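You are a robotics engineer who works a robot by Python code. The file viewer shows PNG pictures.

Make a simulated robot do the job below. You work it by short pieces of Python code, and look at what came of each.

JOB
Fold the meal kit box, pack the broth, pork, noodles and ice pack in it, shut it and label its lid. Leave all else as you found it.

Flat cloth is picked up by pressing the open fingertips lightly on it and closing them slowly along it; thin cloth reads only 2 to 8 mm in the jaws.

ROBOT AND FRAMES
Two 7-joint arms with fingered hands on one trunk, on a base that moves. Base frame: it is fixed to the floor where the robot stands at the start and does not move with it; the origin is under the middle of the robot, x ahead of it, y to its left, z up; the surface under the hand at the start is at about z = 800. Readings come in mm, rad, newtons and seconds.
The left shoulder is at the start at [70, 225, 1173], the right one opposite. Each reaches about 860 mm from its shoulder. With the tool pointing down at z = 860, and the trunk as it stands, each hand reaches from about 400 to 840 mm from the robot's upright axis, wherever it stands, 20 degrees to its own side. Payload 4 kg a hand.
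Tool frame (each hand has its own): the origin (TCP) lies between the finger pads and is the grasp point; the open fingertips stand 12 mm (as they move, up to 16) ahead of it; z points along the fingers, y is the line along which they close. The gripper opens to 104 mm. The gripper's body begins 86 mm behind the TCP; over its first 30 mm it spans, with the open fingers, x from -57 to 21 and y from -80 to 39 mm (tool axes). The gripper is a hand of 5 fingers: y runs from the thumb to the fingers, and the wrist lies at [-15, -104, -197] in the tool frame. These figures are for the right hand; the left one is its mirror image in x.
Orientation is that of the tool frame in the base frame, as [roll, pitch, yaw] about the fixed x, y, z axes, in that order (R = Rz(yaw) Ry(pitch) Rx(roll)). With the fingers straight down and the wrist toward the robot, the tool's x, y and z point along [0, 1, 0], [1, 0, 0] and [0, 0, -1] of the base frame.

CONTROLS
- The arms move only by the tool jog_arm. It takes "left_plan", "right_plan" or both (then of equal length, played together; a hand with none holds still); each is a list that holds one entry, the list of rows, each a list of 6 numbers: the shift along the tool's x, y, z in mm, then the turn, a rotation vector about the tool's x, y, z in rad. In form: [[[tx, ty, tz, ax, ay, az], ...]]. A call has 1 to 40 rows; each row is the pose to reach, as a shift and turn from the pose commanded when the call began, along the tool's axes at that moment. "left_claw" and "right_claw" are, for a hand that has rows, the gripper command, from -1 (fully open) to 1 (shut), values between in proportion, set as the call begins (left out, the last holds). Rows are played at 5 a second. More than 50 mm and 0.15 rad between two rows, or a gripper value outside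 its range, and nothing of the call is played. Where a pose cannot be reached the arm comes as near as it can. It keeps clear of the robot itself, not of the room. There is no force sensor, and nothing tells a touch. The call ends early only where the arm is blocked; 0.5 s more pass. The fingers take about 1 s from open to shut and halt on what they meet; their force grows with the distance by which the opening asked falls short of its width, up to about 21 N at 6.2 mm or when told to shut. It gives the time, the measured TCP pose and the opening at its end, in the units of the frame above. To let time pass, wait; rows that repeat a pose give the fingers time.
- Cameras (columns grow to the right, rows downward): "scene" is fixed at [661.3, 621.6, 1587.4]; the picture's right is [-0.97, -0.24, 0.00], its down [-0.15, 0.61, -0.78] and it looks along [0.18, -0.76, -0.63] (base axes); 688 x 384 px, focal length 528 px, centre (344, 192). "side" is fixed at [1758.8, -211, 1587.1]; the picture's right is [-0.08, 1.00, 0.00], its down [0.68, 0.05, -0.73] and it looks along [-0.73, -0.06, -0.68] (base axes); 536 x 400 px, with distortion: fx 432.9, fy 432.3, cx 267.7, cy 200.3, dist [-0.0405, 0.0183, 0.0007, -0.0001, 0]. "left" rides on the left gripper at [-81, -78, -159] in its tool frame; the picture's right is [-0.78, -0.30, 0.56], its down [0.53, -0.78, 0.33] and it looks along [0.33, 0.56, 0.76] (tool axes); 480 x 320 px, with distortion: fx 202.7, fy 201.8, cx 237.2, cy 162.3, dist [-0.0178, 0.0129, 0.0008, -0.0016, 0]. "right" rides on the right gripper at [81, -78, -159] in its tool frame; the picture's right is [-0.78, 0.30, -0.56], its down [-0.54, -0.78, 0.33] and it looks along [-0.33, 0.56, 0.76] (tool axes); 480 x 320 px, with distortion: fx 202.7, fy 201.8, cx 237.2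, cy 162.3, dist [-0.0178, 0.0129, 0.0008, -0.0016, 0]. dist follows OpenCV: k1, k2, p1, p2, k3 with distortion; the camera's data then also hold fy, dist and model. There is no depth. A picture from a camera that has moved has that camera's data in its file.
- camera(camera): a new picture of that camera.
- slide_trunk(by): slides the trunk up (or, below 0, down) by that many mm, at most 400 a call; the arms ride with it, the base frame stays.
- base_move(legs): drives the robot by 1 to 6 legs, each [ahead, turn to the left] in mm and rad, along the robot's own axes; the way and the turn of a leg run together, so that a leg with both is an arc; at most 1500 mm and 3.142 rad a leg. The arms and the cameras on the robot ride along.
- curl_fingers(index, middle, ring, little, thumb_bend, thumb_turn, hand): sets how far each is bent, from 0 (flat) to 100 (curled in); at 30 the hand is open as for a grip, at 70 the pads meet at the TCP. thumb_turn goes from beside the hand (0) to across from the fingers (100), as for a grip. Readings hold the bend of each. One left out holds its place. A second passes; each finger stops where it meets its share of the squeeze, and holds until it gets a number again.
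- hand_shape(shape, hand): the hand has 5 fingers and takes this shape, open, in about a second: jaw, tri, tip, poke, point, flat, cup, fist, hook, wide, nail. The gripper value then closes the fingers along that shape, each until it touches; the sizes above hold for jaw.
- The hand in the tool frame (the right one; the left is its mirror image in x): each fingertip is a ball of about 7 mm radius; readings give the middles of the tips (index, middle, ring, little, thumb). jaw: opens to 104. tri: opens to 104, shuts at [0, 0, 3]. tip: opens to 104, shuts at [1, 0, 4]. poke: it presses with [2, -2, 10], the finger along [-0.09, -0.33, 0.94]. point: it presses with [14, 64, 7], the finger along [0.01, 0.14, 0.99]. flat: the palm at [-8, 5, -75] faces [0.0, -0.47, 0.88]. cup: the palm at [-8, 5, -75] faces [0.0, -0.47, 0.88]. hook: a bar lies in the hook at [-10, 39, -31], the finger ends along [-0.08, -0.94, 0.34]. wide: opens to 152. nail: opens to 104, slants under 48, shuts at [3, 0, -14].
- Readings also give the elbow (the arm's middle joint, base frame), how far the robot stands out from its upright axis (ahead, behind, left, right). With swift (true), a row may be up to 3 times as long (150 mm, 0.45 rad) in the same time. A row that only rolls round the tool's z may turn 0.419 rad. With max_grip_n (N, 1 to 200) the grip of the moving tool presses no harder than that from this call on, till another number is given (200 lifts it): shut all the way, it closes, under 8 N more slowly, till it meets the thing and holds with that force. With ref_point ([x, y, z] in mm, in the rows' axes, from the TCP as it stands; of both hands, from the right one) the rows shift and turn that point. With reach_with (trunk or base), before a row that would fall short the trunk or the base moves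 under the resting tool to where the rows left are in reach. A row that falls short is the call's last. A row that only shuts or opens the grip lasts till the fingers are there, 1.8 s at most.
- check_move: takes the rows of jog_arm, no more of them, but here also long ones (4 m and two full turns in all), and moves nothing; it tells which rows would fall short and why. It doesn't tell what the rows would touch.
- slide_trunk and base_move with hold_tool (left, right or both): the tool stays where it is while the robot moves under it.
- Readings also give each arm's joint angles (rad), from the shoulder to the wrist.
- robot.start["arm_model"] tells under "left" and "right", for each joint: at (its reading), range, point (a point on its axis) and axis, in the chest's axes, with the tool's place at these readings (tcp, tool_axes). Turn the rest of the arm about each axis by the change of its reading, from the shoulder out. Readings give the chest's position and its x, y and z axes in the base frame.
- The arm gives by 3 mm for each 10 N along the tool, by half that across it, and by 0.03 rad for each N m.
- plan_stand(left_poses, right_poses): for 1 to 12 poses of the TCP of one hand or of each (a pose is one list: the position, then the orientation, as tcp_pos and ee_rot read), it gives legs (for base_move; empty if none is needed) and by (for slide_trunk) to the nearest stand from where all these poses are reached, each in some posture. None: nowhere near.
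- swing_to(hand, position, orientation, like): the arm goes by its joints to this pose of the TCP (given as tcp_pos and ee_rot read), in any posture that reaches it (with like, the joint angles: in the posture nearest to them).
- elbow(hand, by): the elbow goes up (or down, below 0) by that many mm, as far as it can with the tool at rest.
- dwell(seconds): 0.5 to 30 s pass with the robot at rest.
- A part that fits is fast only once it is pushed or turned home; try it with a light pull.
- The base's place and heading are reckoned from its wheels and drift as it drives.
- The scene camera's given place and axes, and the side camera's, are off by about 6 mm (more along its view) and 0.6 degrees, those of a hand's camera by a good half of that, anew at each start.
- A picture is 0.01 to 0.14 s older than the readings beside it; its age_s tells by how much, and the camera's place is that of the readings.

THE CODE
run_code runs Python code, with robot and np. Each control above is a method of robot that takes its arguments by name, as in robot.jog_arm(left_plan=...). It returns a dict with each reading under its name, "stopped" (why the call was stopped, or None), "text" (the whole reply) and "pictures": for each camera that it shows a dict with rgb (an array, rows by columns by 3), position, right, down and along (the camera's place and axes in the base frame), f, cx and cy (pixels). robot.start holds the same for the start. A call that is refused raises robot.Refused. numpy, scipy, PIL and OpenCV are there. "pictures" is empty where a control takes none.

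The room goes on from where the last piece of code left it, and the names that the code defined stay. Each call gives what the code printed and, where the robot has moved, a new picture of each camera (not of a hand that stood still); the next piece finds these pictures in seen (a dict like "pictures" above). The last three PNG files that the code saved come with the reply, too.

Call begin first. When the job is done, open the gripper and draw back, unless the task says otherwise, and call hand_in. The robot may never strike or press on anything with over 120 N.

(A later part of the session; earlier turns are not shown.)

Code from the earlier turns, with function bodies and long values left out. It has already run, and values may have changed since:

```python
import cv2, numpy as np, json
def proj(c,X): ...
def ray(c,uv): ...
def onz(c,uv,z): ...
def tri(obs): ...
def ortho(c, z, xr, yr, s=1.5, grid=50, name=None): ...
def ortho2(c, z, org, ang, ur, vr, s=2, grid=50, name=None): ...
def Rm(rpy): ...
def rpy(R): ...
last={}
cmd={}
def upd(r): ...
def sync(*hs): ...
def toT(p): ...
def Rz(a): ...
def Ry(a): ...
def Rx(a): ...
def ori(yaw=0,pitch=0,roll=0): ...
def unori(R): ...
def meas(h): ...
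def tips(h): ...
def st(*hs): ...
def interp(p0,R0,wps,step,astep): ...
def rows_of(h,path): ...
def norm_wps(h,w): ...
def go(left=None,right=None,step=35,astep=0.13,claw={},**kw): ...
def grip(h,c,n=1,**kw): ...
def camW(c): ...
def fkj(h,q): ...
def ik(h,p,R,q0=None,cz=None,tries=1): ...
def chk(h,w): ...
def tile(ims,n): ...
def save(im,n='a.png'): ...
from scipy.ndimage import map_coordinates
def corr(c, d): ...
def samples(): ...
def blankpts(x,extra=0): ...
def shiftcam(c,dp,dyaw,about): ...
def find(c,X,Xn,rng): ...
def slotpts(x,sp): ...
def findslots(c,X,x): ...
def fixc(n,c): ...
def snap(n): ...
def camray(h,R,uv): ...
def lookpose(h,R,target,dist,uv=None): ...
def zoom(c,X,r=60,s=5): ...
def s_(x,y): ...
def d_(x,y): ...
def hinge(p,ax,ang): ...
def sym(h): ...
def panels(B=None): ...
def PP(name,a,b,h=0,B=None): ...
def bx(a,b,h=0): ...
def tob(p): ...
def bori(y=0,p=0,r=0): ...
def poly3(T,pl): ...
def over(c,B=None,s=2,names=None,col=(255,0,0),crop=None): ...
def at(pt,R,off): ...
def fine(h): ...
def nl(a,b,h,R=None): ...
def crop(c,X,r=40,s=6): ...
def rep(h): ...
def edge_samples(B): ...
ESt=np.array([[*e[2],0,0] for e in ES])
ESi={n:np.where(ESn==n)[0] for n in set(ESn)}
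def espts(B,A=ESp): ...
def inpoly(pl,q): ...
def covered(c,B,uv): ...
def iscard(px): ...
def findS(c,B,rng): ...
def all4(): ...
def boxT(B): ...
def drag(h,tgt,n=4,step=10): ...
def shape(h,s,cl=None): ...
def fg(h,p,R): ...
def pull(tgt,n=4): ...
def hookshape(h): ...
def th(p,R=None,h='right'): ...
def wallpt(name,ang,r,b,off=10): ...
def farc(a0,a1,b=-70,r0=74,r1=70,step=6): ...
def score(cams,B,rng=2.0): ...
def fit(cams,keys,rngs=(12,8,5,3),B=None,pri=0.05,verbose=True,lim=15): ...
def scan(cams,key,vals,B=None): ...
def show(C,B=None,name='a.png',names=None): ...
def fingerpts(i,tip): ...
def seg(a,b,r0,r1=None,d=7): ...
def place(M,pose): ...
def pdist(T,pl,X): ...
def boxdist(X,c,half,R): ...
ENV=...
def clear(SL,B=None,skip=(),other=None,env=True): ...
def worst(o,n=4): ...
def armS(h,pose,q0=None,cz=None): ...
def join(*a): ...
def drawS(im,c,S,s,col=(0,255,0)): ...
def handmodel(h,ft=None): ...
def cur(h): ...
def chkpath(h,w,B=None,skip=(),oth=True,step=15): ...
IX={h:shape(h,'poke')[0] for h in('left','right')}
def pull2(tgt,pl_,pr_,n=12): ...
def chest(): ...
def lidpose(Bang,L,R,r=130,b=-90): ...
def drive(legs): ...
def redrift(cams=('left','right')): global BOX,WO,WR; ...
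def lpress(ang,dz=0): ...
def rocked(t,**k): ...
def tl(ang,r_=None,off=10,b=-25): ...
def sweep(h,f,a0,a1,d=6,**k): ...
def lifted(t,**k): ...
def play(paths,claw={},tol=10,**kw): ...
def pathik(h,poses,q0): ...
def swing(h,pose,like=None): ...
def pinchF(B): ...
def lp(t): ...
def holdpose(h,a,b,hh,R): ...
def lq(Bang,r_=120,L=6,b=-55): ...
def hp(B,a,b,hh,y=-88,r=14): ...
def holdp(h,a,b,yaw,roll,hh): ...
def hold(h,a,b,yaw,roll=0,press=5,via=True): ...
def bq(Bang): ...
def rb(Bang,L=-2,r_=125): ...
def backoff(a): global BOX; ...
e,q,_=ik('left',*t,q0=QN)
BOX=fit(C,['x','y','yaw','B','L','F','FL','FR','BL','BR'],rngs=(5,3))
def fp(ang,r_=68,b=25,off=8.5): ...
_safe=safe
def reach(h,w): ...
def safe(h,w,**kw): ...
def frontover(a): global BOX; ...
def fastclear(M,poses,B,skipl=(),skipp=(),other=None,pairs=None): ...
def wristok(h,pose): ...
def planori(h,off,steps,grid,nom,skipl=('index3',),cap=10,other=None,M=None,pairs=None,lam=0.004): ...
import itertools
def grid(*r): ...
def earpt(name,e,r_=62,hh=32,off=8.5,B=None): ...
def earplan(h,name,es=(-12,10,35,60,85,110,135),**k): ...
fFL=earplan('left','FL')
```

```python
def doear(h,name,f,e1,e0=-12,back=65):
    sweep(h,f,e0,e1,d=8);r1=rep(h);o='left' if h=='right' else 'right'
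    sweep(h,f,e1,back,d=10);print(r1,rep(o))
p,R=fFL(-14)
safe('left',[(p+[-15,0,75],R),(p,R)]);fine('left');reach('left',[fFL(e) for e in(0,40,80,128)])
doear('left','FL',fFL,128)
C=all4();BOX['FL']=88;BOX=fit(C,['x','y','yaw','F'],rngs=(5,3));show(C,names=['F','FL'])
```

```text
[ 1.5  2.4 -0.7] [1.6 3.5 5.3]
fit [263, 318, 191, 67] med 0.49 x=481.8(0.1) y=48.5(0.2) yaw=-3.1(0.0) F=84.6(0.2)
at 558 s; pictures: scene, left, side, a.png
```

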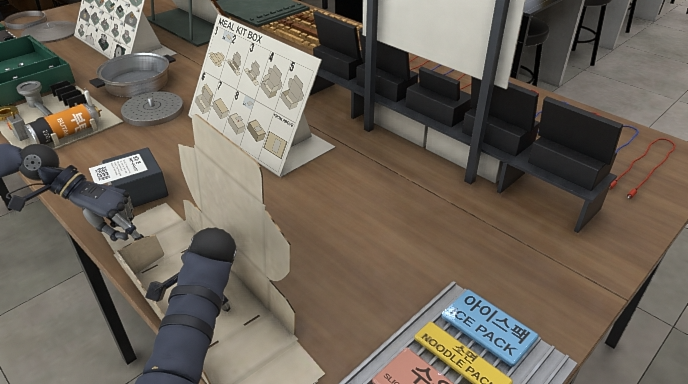

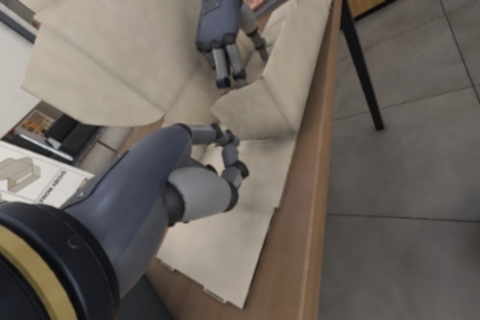

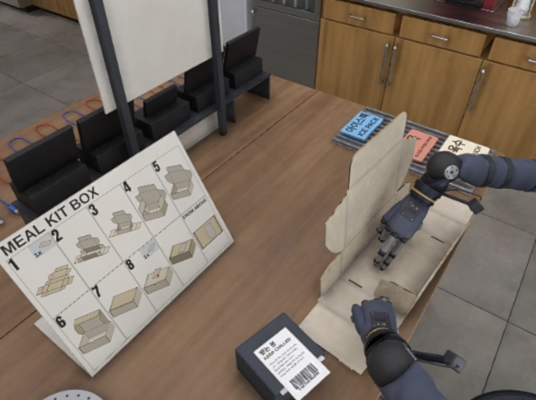

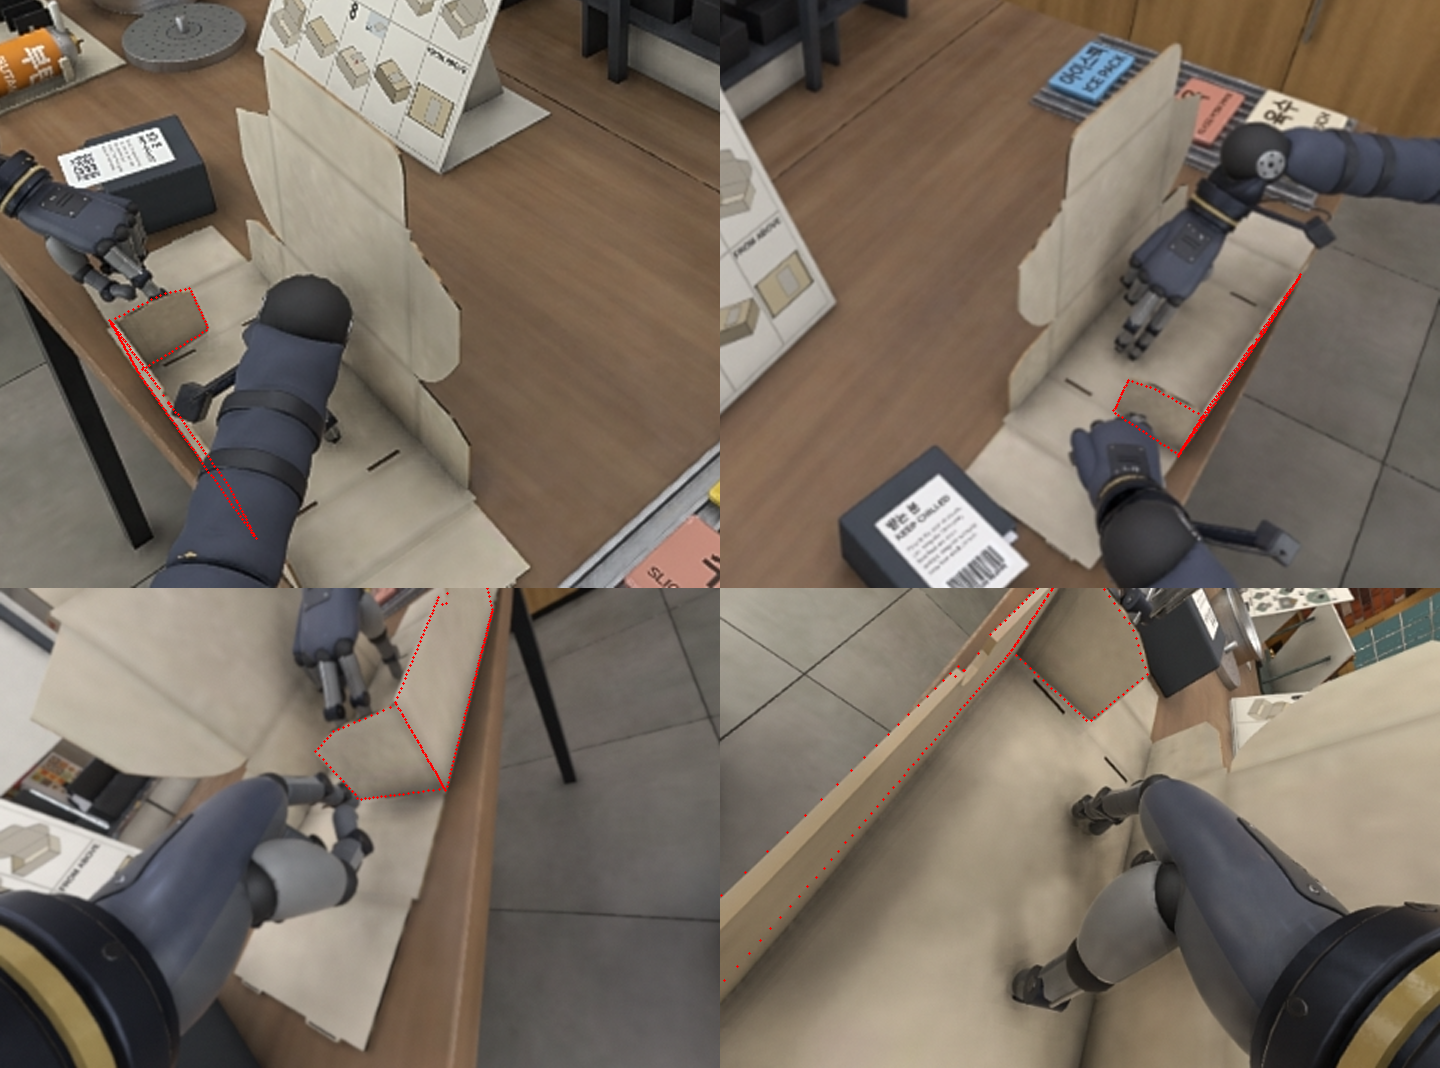

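```python
def escan(cams,names,key,vals,B=None,verbose=True):
    B=dict(B or BOX);idx=np.concatenate([ESi[n] for n in names]);G=[cv2.GaussianBlur(np.log(c['rgb'].astype('f4')+20),(0,0),0.7) for c in cams];sc=[]
    for v in vals:
        Bv={**B,key:v};X=espts(Bv)[idx];Tt=espts(Bv,ESt)[idx];s=0
        for c,g in zip(cams,G):
            u=proj(c,X);t=proj(c,X+Tt)-u;n=np.c_[-t[:,1],t[:,0]];n/=np.linalg.norm(n,axis=1)[:,None]
            ok=np.all((u>3)&(u<np.array(g.shape[1::-1])-3),1)
            if ok.sum()==0: continue
            a=u[ok]+n[ok]-.5;b=u[ok]-n[ok]-.5
            d=np.stack([map_coordinates(g[...,k],[a[:,1],a[:,0]],order=1)-map_coordinates(g[...,k],[b[:,1],b[:,0]],order=1) for k in range(3)],1)
            s+=np.clip(np.linalg.norm(d,axis=1),0,0.15).sum()
        sc.append(s)
    sc=np.convolve(np.r_[sc[0],sc,sc[-1]],[.25,.5,.25],'valid');B[key]=float(vals[int(np.argmax(sc))])
    if verbose: print(key,B[key],'peak',(max(sc)/np.median(sc)).round(2))
    return B
BOX=escan(C,['FL'],'FL',np.arange(70,110,1.))
safe('left',cmd['left'][0]+[0,15,85])
fBL=earplan('left','BL')
```

```text
FL 88.0 peak 1.28
-12 [-55.  15. -10.] 0.0 index2/BL:3 thumb3/BL:4 index1/BL:4
10 [-55.  -5. -20.] 0.0 index2/BL:2 thumb3/BL:5 index1/BL:8
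35 [-65.   5. -20.] 0.0 index2/BL:8 thumb3/BL:17 index1/BL:17
60 [-65.  15. -10.] 0.0 index2/BL:10 wrist/disp:20 index1/BL:22
85 [-65.  15. -10.] 0.0 index2/BL:13 index3/FL:24 index1/BL:28
110 [-65.  15. -10.] 0.0 index2/BL:14 thumb3/FL:16 index3/FL:22
135 [-65.  15. -10.] 0.0 little1/WL:9 index2/BL:12 thumb2/FL:12
at 562 s; pictures: scene, left, side
```

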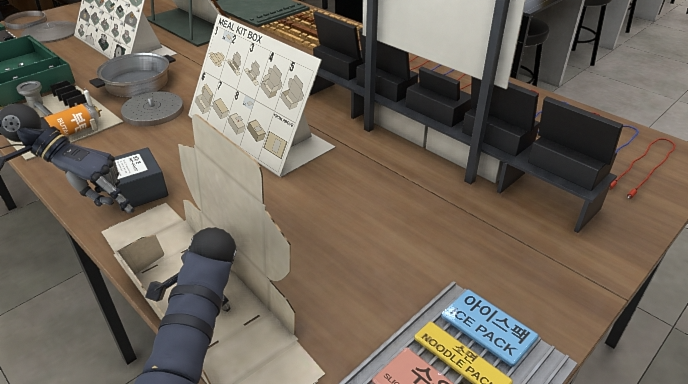

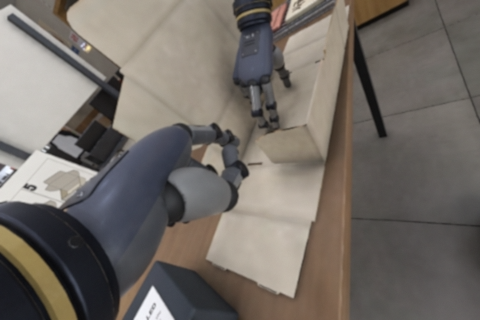

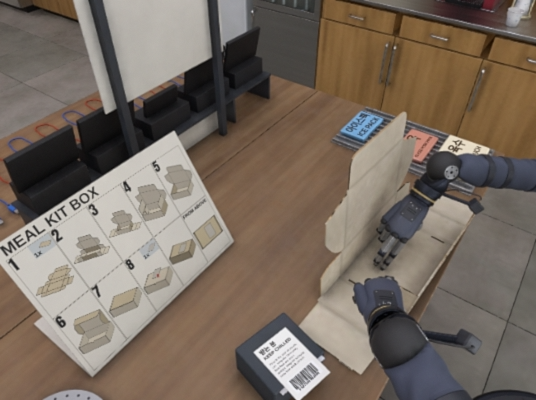

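```python
fBL0=fBL
def fBL(e):
    p,R=fBL0(e)
    if e<10: p,R=at(earpt('BL',e,r_=62+(10-e)*0.3)[0],fBL0(max(e,0))[1],last['left_fingertips'][0])
    return p,R
p,R=fBL(-14);d_b=Rz(BOX['yaw'])
w=[(p+d_b@[-40,45,75],R),(p+d_b@[12,40,20],R),(p+d_b@[8,12,3],R),(p,R)];print(worst(chkpath('left',w)))
safe('left',w,m=1);fine('left');reach('left',[fBL(e) for e in(0,40,80,128)])
doear('left','BL',fBL,128,e0=-14)
C=all4();BOX['BL']=88;BOX=fit(C,['x','y','yaw','F','B','L'],rngs=(5,3));BOX=escan(C,['BL'],'BL',np.arange(66,110,1.))
```

```text
middle3/disp:5 middle2/disp:5 thumb1/disp:8 thumb2/disp:8
[-2.2  1.2  0.9] [0.5 2.7 4.8]
fit [188, 222, 148, 24] med 0.36 x=482.1(0.1) y=47.0(0.2) yaw=-2.8(0.1) F=83.2(0.2) B=91.0(0.3) L=-9.4(0.5)
BL 89.0 peak 1.26
at 577 s; pictures: scene, left, side
```

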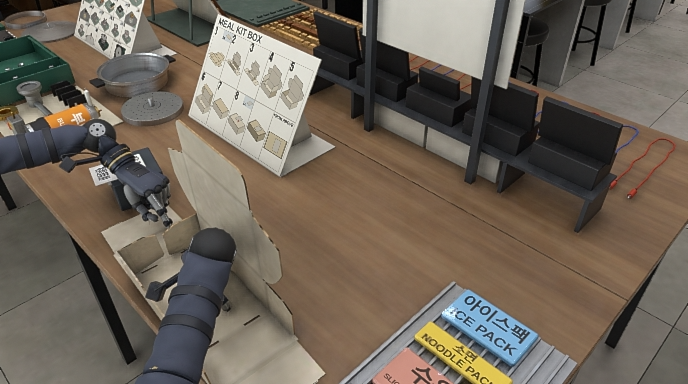

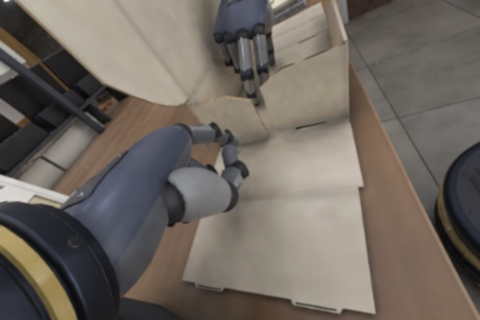

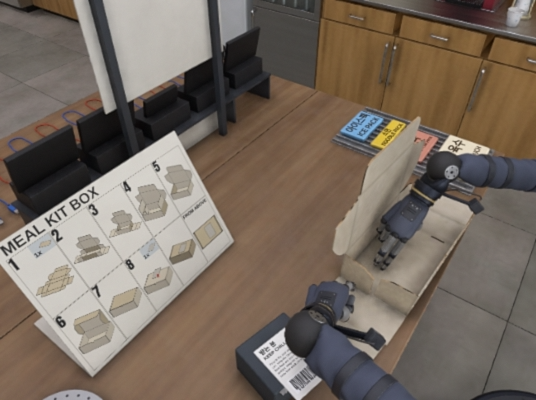

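```python
safe('left',[cmd['left'][0]+[-5,10,60],cmd['left'][0]+[-40,20,130]],m=2)
go(right=cmd['right'][0]+[0,0,15],floor=795,step=8)
safe('right',[cmd['right'][0]+[-25,0,100],(bx(-70,-190,170),bori(60,0,0))],m=1)
shape('left','tri',-1);shape('right','point')
C=all4();BOX=fit(C,['x','y','yaw','F','B','L'],rngs=(8,5,3))
for n in('FL','BL'): BOX=escan(C,[n],n,np.arange(66,110,1.))
safe('left',[holdp('left',0,40,-80,10,110),holdp('left',10,10,-88,12,60)]);hold('left',12,5,-88,12,press=6)
fFR=earplan('right','FR')
```

```text
fit [247, 266, 332, 281] med 0.5 x=482.1(0.1) y=45.3(0.2) yaw=-2.9(0.0) F=82.4(0.2) B=91.9(0.3) L=-1.6(0.4)
FL 87.0 peak 1.29
BL 83.0 peak 1.15
hold [-0.3  0.7  3.5] [[9.2, -54.2, 6.4], [26.7, -54.4, 9.5], [14.5, 64.5, 7.1]]
-12 [ 45.  15. -10.] 0.0 index2/FR:20 index1/FR:29 index3/SR:30
10 [ 45.  15. -10.] 0.0 index2/FR:10 index1/FR:21 index3/SR:24
35 [45. 15.  0.] 0.0 index2/FR:11 index1/FR:23 index3/SR:27
60 [45. 15.  0.] 0.0 index2/FR:12 index1/FR:24 index3/SR:30
85 [45. 15.  0.] 0.0 index2/FR:10 index1/FR:22 thumb3/FR:26
110 [55. 15. 10.] 0.0 index2/FR:12 thumb3/FR:23 index1/FR:25
135 [65. 15. 10.] 0.0 index2/FR:10 thumb3/FR:15 thumb2/FR:20
at 596 s; pictures: scene, right, left, side
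```

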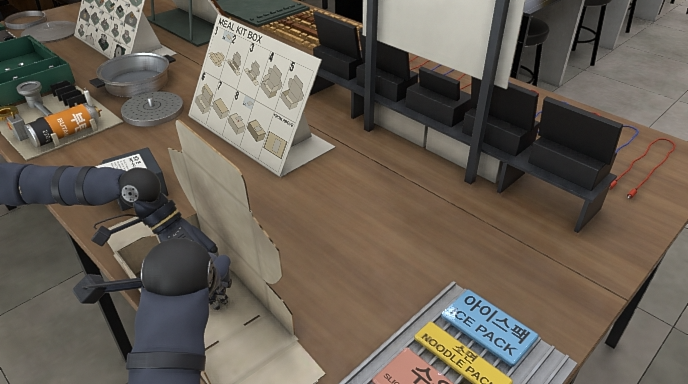

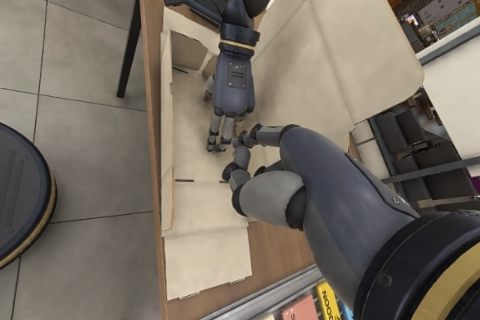

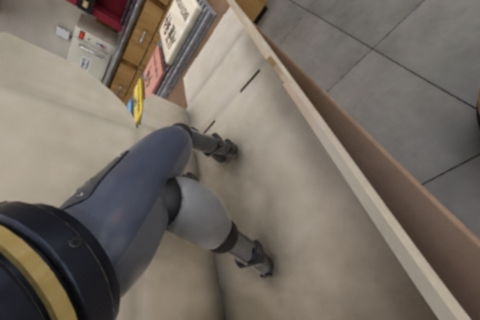

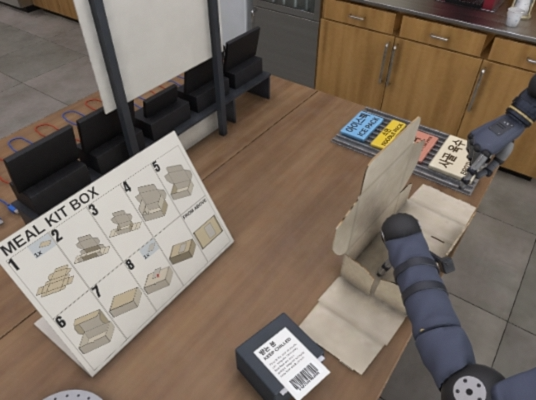

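```python
fFR=earplan('right','FR',hh=24) if True else None
p,R=fFR(-14)
safe('right',[(p+[0,-10,100],R),(p+[-12,0,55],R),(p,R)]);fine('right');reach('right',[fFR(e) for e in(0,40,80,132)])
doear('right','FR',fFR,132)
C=all4();BOX['FR']=90;BOX=fit(C,['x','y','yaw','F'],rngs=(5,3));BOX=escan(C,['FR'],'FR',np.arange(66,110,1.))
safe('right',cmd['right'][0]+[0,-15,90])
fBR=earplan('right','BR',hh=28)
```

```text
-12 [ 45.  15. -10.] 0.0 index2/FR:20 index3/SR:23 index3/table:26
10 [ 45.  15. -10.] 0.0 index2/FR:10 index3/SR:16 index3/table:19
35 [45. 15.  0.] 0.0 index2/FR:11 index3/SR:19 index1/FR:22
60 [45. 15.  0.] 0.0 index2/FR:12 index3/SR:22 index1/FR:24
85 [45. 15.  0.] 0.0 index2/FR:10 index1/FR:22 index3/SR:23
110 [55. 15. 10.] 0.0 index2/FR:12 thumb3/FR:23 index3/base:23
135 [65. 15. 10.] 0.0 index2/FR:10 thumb3/FR:15 thumb2/FR:20
[0.2 0.3 0.4] [-0.6  0.6  4.8]
fit [289, 277, 113, 148] med 0.51 x=482.5(0.1) y=44.0(0.2) yaw=-2.8(0.0) F=82.5(0.1)
FR 89.0 peak 1.43
-12 [75. 15.  0.] 0.0 thumb3/BR:8 index2/BR:8 index1/BR:8
10 [65. -5. 20.] 0.0 thumb3/BR:5 index2/BR:6 index1/BR:13
35 [65.  5. 20.] 0.0 index2/BR:9 thumb3/BR:16 index3/SR:19
60 [65.  5. 20.] 0.0 index2/BR:12 index3/SR:18 index3/table:21
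85 [65.  5. 20.] 0.0 index2/BR:12 index3/SR:17 index3/base:20
110 [65. 15. 20.] 0.0 index2/BR:13 index3/base:17 thumb3/FR:18
135 [65. 25. 20.] 0.0 index2/BR:11 thumb2/FR:12 thumb3/FR:13
at 612 s; pictures: scene, right, left, side
```

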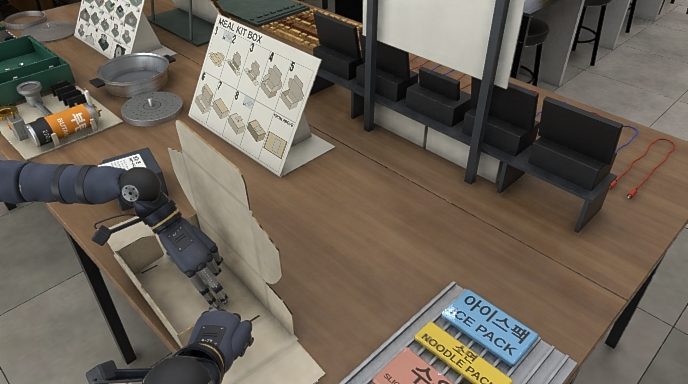

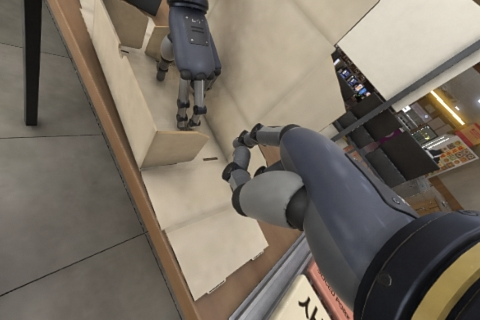

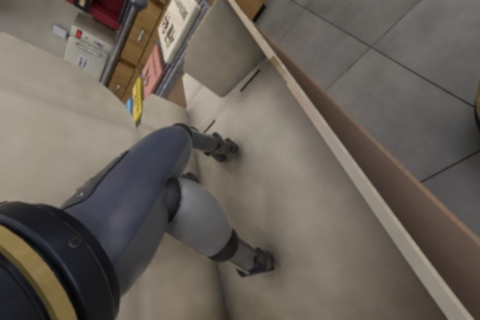

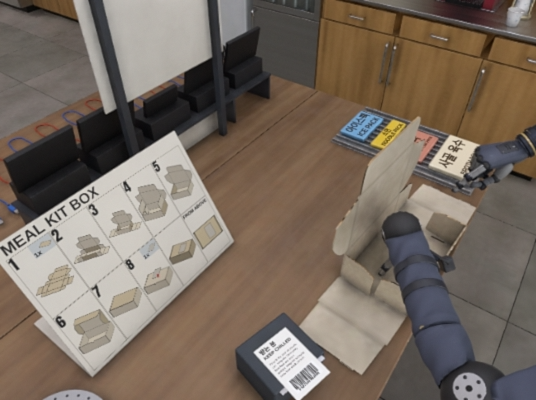

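```python
fBR0=fBR
def fBR(e):
    p,R=fBR0(e)
    if e<10: p,R=at(earpt('BR',e,r_=62+(10-e)*0.3,hh=28)[0],fBR0(max(e,0))[1],last['right_fingertips'][0])
    return p,R
p,R=fBR(-14);d_b=Rz(BOX['yaw'])
w=[(p+d_b@[-40,-45,80],R),(p+d_b@[12,-40,25],R),(p+d_b@[8,-12,5],R),(p,R)];print(worst(chkpath('right',w)))
safe('right',w,m=1);fine('right');reach('right',[fBR(e) for e in(0,40,80,134)])
doear('right','BR',fBR,134,e0=-14)
safe('right',[cmd['right'][0]+[-5,-15,60],(bx(-50,-200,110),bori(60,5,0))],m=2,B={**BOX,'BR':88})
C=all4();BOX['BR']=88;BOX=fit(C,['x','y','yaw','F','B','L'],rngs=(5,3))
for n in('BR','FR','BL','FL'): BOX=escan(C,[n],n,np.arange(66,110,1.))
```

```text
thumb3/BR:14 index3/BR:16 index2/BR:17 index1/BR:20
[-1.2  1.1 -1.3] [-0.7 -0.1  6.6]
fit [279, 273, 55, 238] med 0.48 x=483.4(0.1) y=43.2(0.2) yaw=-2.6(0.0) F=80.6(0.1) B=92.7(0.3) L=-2.8(0.4)
BR 89.0 peak 1.13
FR 93.0 peak 1.28
BL 85.0 peak 1.15
FL 88.0 peak 1.34
at 631 s; pictures: scene, right, left, side
```

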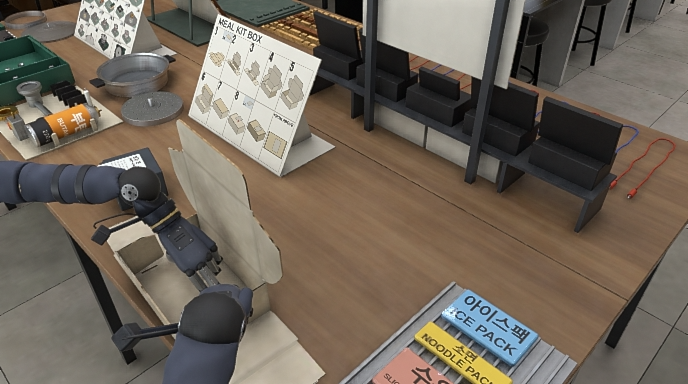

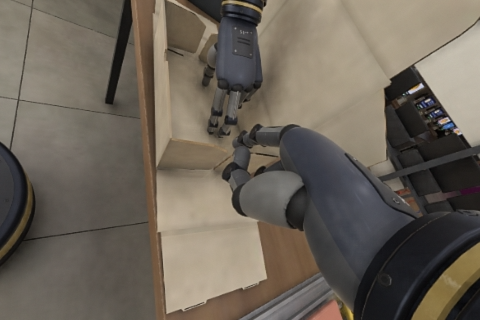

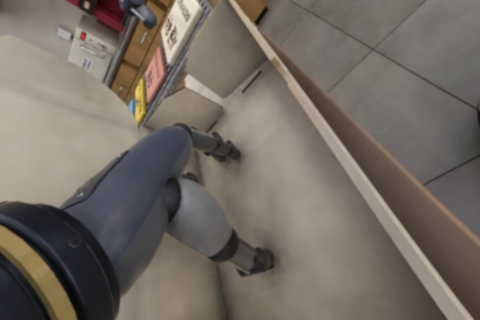

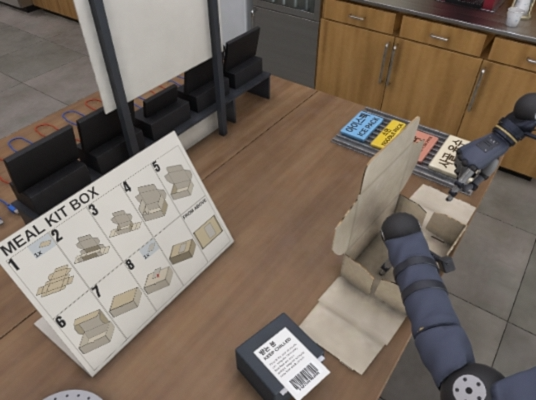

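```python
IXP=np.array(last['right_fingertips'][0]);MR=handmodel('right')
def rb(Bang,L=-2,r_=125): 
    B={**BOX,'B':Bang,'L':L};return at(PP('L',82+r_,-90,8.5,B),bori(35,45,0),IXP),B
print(worst(clear(place(MR,rb(82)[0]),rb(82)[1],other=cur('left'))))
safe('right',[at(bx(0,-150,150),bori(45,30,0),IXP),rb(104)[0]]);fine('right')
sweep('right',lambda x:rb(x)[0],104,83,d=4);sweep('right',lambda x:rb(x)[0],83,104,d=6)
C=all4();BOX['B']=87;BOX=fit(C,['x','y','yaw','F','B','L'],rngs=(8,5,3))
safe('right',at(bx(0,-230,150),bori(30,10,0),IXP))
C=all4()
for n in('BR','FR','BL','FL'): BOX=escan(C,[n],n,np.arange(70,110,1.))
BOX=escan(C,['F','FL','FR'],'F',np.arange(70,100,1.))
show(C,names=['F','B','FL','FR','BL','BR'])
```

```text
index3/L:-0 thumb2/BR:14 thumb3/BR:15 index3/WR:17
fit [274, 285, 69, 84] med 0.43 x=482.3(0.1) y=44.1(0.3) yaw=-2.8(0.0) F=81.5(0.1) B=85.3(0.3) L=-0.6(0.4)
BR 89.0 peak 1.27
FR 87.0 peak 1.26
BL 85.0 peak 1.21
FL 89.0 peak 1.31
F 85.0 peak 1.25
at 648 s; pictures: scene, right, side, a.png
```

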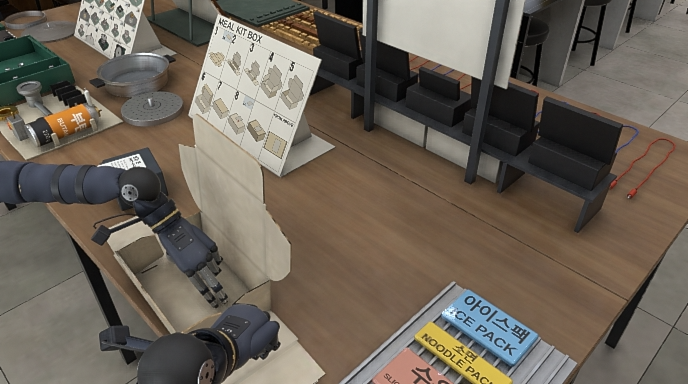

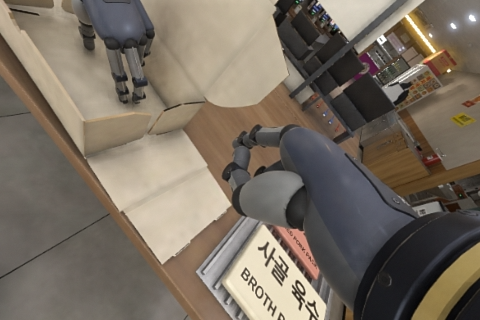

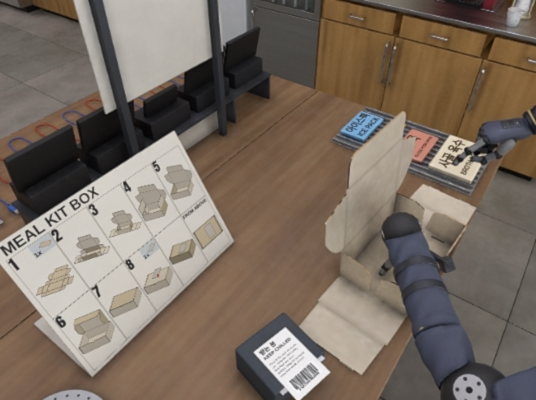

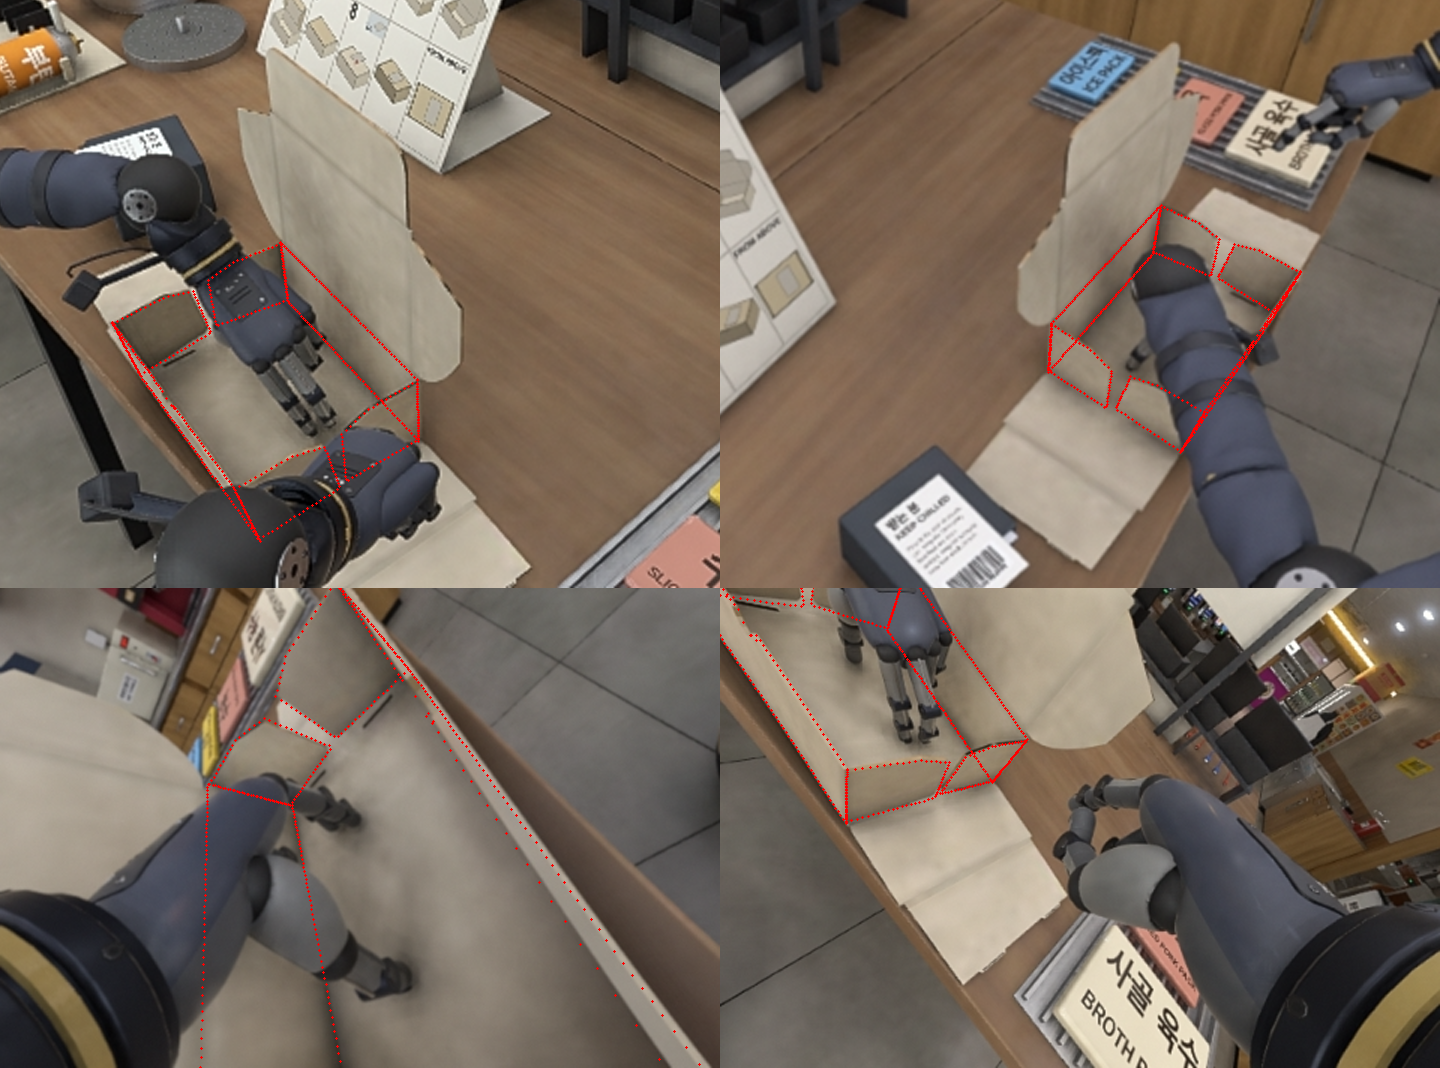

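```python
BOX['F']=84
go(left=cmd['left'][0]+[0,0,5],floor=795,step=4);print(rep('left'))
Rq=bori(10,5,0)
safe('right',[at(bx(97,-255,60),Rq,IXP),at(bx(97,-255,16),Rq,IXP)]);fine('right')
go(right=at(bx(93,-255,4.3),Rq,IXP),step=5)
go(right=cmd['right'][0]+Rz(-8)@[-52,0,0],step=7)
go(right=cmd['right'][0]+[10,0,50])
C=all4();BOX=fit(C,['x','y','yaw'],B={**BOX,'yaw':-11},rngs=(14,8,5,3));print(bx(-76,-294),bx(-82,-124),bx(-76,294),tob(tips('left')).round())
```

```text
[-1.9 -1.   1.9]
fit [227, 285, 162, 75] med 0.7 x=479.7(0.1) y=42.2(0.2) yaw=-3.4(0.0)
[ 386.29639272 -246.73413784  802.        ] [390.46340798 -76.67933496 802.        ] [421.42523533 340.21557416 802.        ] [[ 10. -49.   7.]
 [ 28. -50.  10.]
 [ 28.  18.  71.]
 [ 38.  20.  79.]
 [ 14.  68.   9.]]
at 660 s; pictures: scene, right, left, side
```

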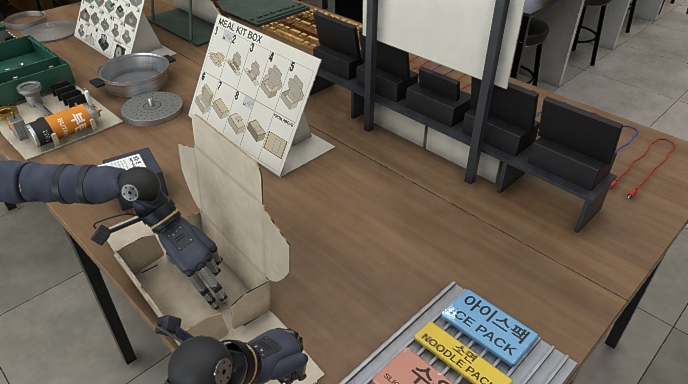

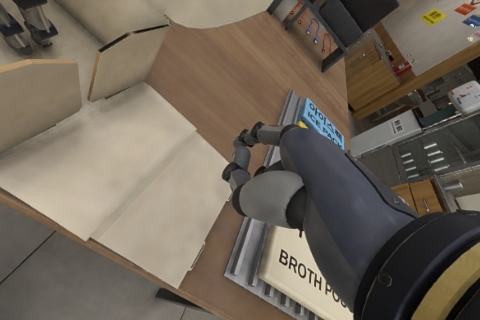

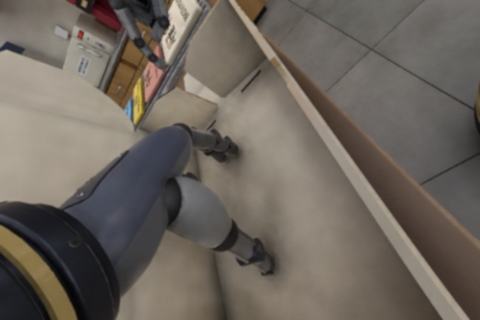

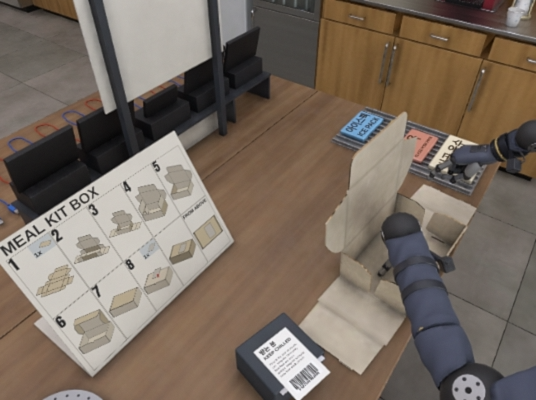

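```python
go(left=cmd['left'][0]+[-8,0,10],floor=795,step=4)
IX['right']=shape('right','poke')[0]
Rq=bori(10,12,0)
safe('right',[fg('right',bx(97,-250,60),Rq),fg('right',bx(97,-250,16),Rq)]);fine('right')
go(right=fg('right',bx(93,-250,4.0),Rq),step=5)
go(right=cmd['right'][0]+Rz(-8)@[-46,0,0],step=7)
go(right=cmd['right'][0]+[10,0,50])
C=all4();BOX=fit(C,['x','y','yaw'],B={**BOX,'yaw':-10,'x':470},rngs=(14,8,5,3));print(bx(-76,-294),bx(-82,-124),bx(-76,294),tob(tips('left')).round())
```

```text
fit [247, 253, 91, 77] med 0.82 x=469.3(0.1) y=52.2(0.2) yaw=-8.8(0.1)
[ 349.41508687 -226.79002452  802.        ] [369.38251011 -57.86015147 802.        ] [438.98960373 354.34714167 802.        ] [[ 19. -58.  16.]
 [ 36. -56.  19.]
 [ 31.  11.  79.]
 [ 40.  14.  87.]
 [ 12.  61.  17.]]
at 670 s; pictures: scene, right, left, side
```

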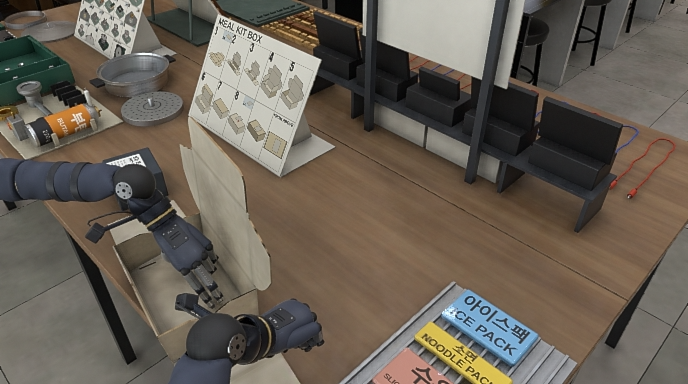

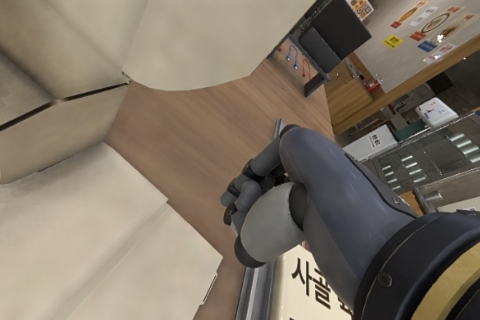

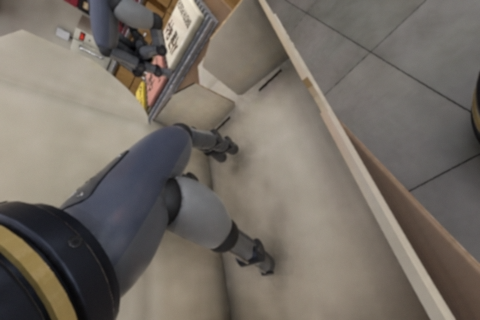

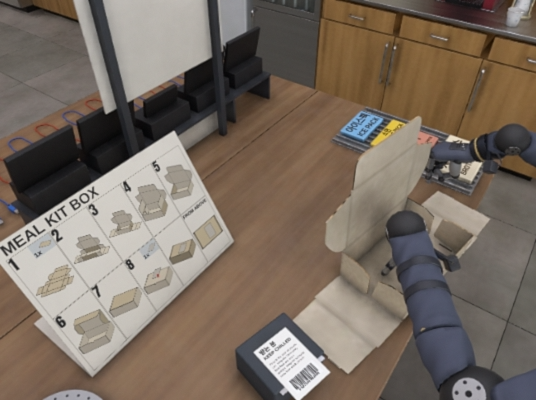

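```python
grip('left',-0.25,3)
hold('left',8,55,-88,8,press=7)
safe('right',(bx(-150,-300,110),bori(25,25,0)))
THR=hookshape('right')[4];MR=handmodel('right');print(THR)
def sidecfg(s,S,sig): return {**BOX,'S'+s:S,'P'+s:sig/2,'I'+s:sig/2}
KT=np.array([0,1,2,3,4,5,6,7,8.])
def sidepath(h,s,TH):
    m=1 if s=='R' else -1
    def f(t,off=9.5):
        I=lambda v:np.interp(t,KT,v)
        S=I([0,8,22,45,70,90,90,90,90]);sig=I([0,6,14,18,20,22,50,80,108])
        a=I([-67,-66,-50,-20,0,0,0,0,0]);ri=I([71,70,69,68,68,68,68,68,68])
        B=sidecfg(s,S,sig)
        return at(PP('I'+s,a,-m*(213.5+ri),-off,B),bori(m*I([40,42,55,70,80,80,80,80,80]),I([35,35,35,38,40,38,28,12,-3]),0),TH),B
    return f
fs=sidepath('right','R',THR);q=last['right_joint angles']
for t in KT:
    pose,B=fs(t);e,q,A=armS('right',pose,q0=q);print(t,e,worst(clear(join(place(MR,pose),A),B,skip=(('thumb3','IR'),),other=cur('left')),4))
```

```text
hold [-1.3 -0.6  8.4] [[4.0, 15.4, 8.8], [21.0, 14.6, 11.5], [9.4, 94.1, 10.3]]
Traceback (most recent call last):
  File "code98", line 4, in <module>
    safe('right',(bx(-150,-300,110),bori(25,25,0)))
    ~~~~^^^^^^^^^^^^^^^^^^^^^^^^^^^^^^^^^^^^^^^^^^^
  File "code86", line 7, in safe
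    reach(h,w);_safe(h,w,**kw)
    ~~~~~^^^^^
  File "code86", line 5, in reach
    if not t.startswith('every row is in reach'): raise RuntimeError(t[:500])
                                                  ^^^^^^^^^^^^^^^^^^^^^^^^^^^
RuntimeError: right hand would fall short: row 1 (row 1: joint 4 at its end (1 is at the shoulder); short by 48.0 mm and 0.052 rad; the last pose is in reach with the trunk moved by 50.0 mm; with reach_with the robot looks for a place from which the rows are in reach)
right fingertips at the last pose, as now bent (base frame): [[1012.0, 350.0, 909.0], [1007.0, 377.0, 953.0], [993.0, 386.0, 959.0], [982.0, 393.0, 965.0], [1021.0, 370.0, 947.0]]
at 674 s; pictures: scene, left, side
```

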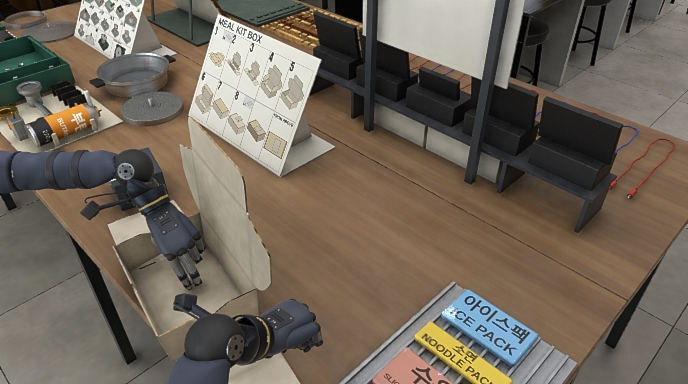

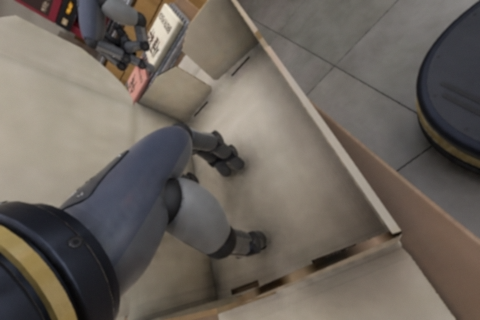

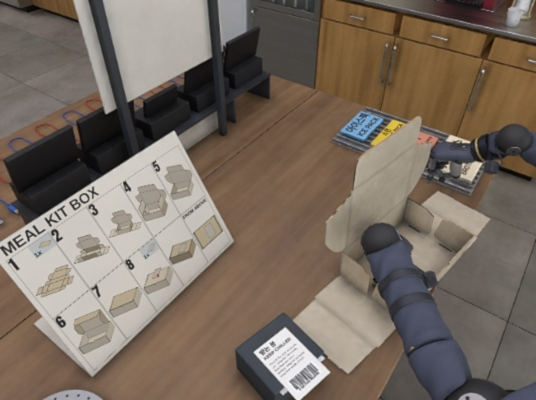

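```python
go(left=cmd['left'][0]+[0,0,1.5],floor=795,tol=16)
safe('right',(bx(-20,-300,110),bori(40,25,0)))
THR=hookshape('right')[4];MR=handmodel('right');print(THR)
def sidecfg(s,S,sig): return {**BOX,'S'+s:S,'P'+s:sig/2,'I'+s:sig/2}
KT=np.array([0,1,2,3,4,5,6,7,8.])
def sidepath(h,s,TH):
    m=1 if s=='R' else -1
    def f(t,off=9.5):
        I=lambda v:np.interp(t,KT,v)
        S=I([0,8,22,45,70,90,90,90,90]);sig=I([0,6,14,18,20,22,50,80,108])
        a=I([-67,-66,-50,-20,0,0,0,0,0]);ri=I([71,70,69,68,68,68,68,68,68])
        B=sidecfg(s,S,sig)
        return at(PP('I'+s,a,-m*(213.5+ri),-off,B),bori(m*I([45,47,58,72,80,80,80,80,80]),I([35,35,35,38,40,38,28,12,-3]),0),TH),B
    return f
fs=sidepath('right','R',THR);q=last['right_joint angles']
for t in KT:
    pose,B=fs(t);e,q,A=armS('right',pose,q0=q);print(t,e,worst(clear(join(place(MR,pose),A),B,skip=(('thumb3','IR'),),other=cur('left')),4))
```

```text
[  1.2 -28.4 -15.5]
0.0 0.0 thumb2/IR:7 index3/IR:15 index2/IR:15 middle3/IR:16
1.0 0.0 thumb2/IR:9 ring2/IR:15 ring3/IR:15 index3/IR:17
2.0 0.0 ring2/IR:12 ring3/IR:12 index3/IR:13 thumb2/IR:14
3.0 0.0 index3/IR:11 ring2/IR:12 ring3/IR:12 middle3/IR:14
4.0 0.0 index3/IR:14 index2/IR:14 middle3/IR:15 middle2/IR:15
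5.0 0.0 thumb2/IR:12 index3/IR:17 index2/IR:17 middle3/IR:19
6.0 0.0 thumb2/IR:6 index3/IR:22 index2/IR:22 middle3/IR:23
7.0 0.0 thumb2/IR:2 index3/IR:26 index2/IR:26 middle3/IR:26
8.0 0.0 thumb2/IR:-3 middle1/other:-1 middle2/other:-0 index1/other:2
at 681 s; pictures: scene, right, left, side
```

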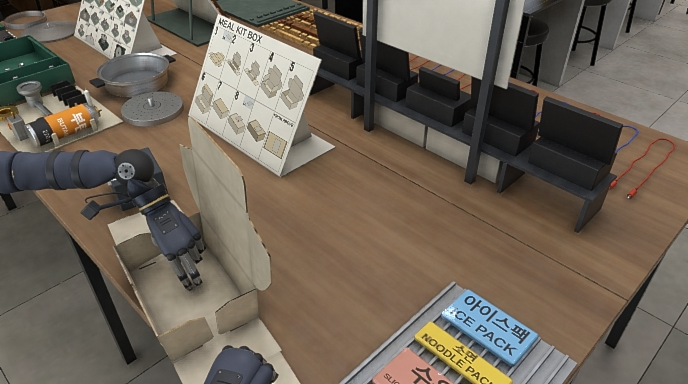

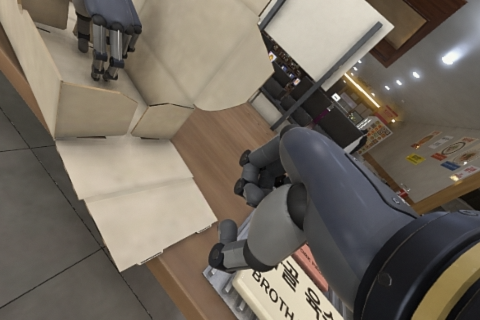

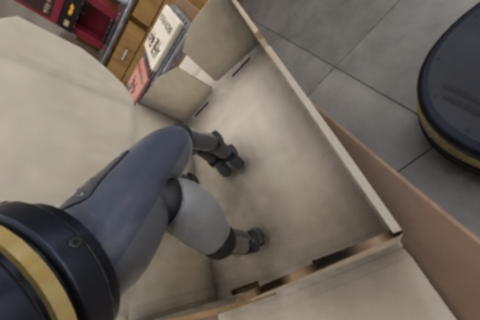

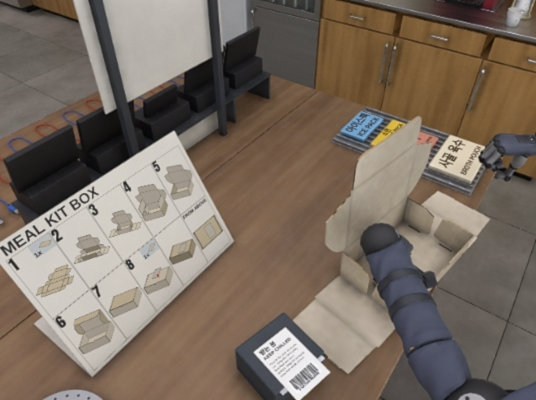

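```python
p,R=fs(0,12)[0];dv=Rz(BOX['yaw'])@np.array([-.707,-.707,0])
safe('right',[(p+dv*35+[0,0,70],R),(p+dv*35,R)]);fine('right')
safe('right',(p,R),m=0,step=8,floor=780)
reach('right',[fs(t)[0] for t in KT[1:]])
sweep('right',lambda t:fs(t)[0],0,3,d=0.25,floor=780)
C=all4();B1=fit(C,['x','y','yaw','SR','PR'],B=fs(3)[1],rngs=(14,8,5,3));print(rep('left'),rep('right'))
```

```text
fit [244, 228, 87, 240] med 0.86 x=469.2(0.1) y=54.4(0.3) yaw=-9.4(0.1) SR=50.7(0.5) PR=-0.5(1.3)
[-2.1 -1.9  6.7] [-2.6 -0.9  0.5]
at 688 s; pictures: scene, right, side
```

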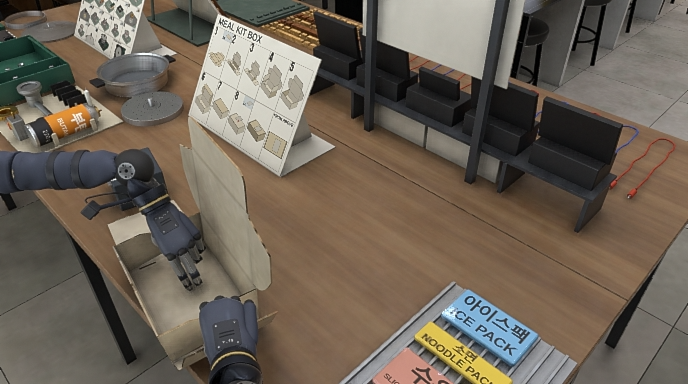

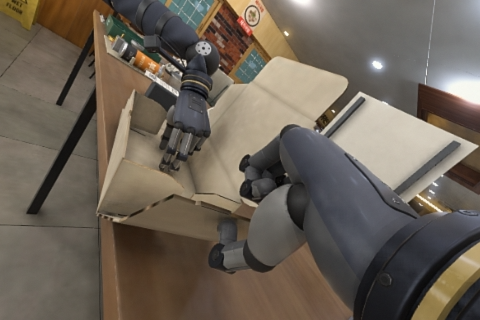

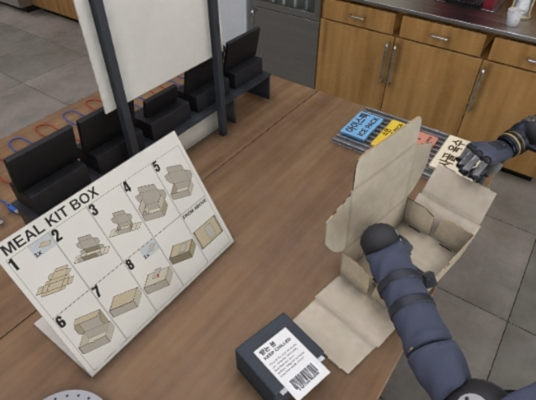

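```python
BOX.update(x=B1['x'],y=B1['y'],yaw=B1['yaw'])
sweep('right',lambda t:fs(t)[0],3,5,d=0.2)
C=all4();B1=fit(C,['x','y','yaw','B','L'],B=fs(5)[1],rngs=(5,3));print(rep('left'),rep('right'))
B1=escan(C,['SR','IR'],'SR',np.arange(70,100,1.),B1);B1=escan(C,['IR'],'IR',np.arange(-10,40,1.),B1)
def zoomov(c,X,B,names,r=60,s=5):
    u=proj(c,X);H,W_=c['rgb'].shape[:2];x0=int(np.clip(u[0]-r,0,W_-2*r));y0=int(np.clip(u[1]-r,0,H-2*r))
    return over(c,B,s,names or ['none'],crop=(x0,y0,x0+2*r,y0+2*r))
X=bx(0,-125,80);save(tile([zoomov(c,X,B1,None,r,s) for c,r,s in zip(C,(60,60,100,100),(5,5,3,3))],2))
```

```text
fit [257, 226, 47, 104] med 0.53 x=470.0(0.1) y=53.9(0.3) yaw=-9.1(0.0) B=86.8(0.3) L=-0.3(0.4)
[-2.1 -1.9  6.7] [-2.3  0.9 -0.6]
SR 88.0 peak 1.12
IR 11.0 peak 1.23
at 690 s; pictures: scene, right, side, a.png
```

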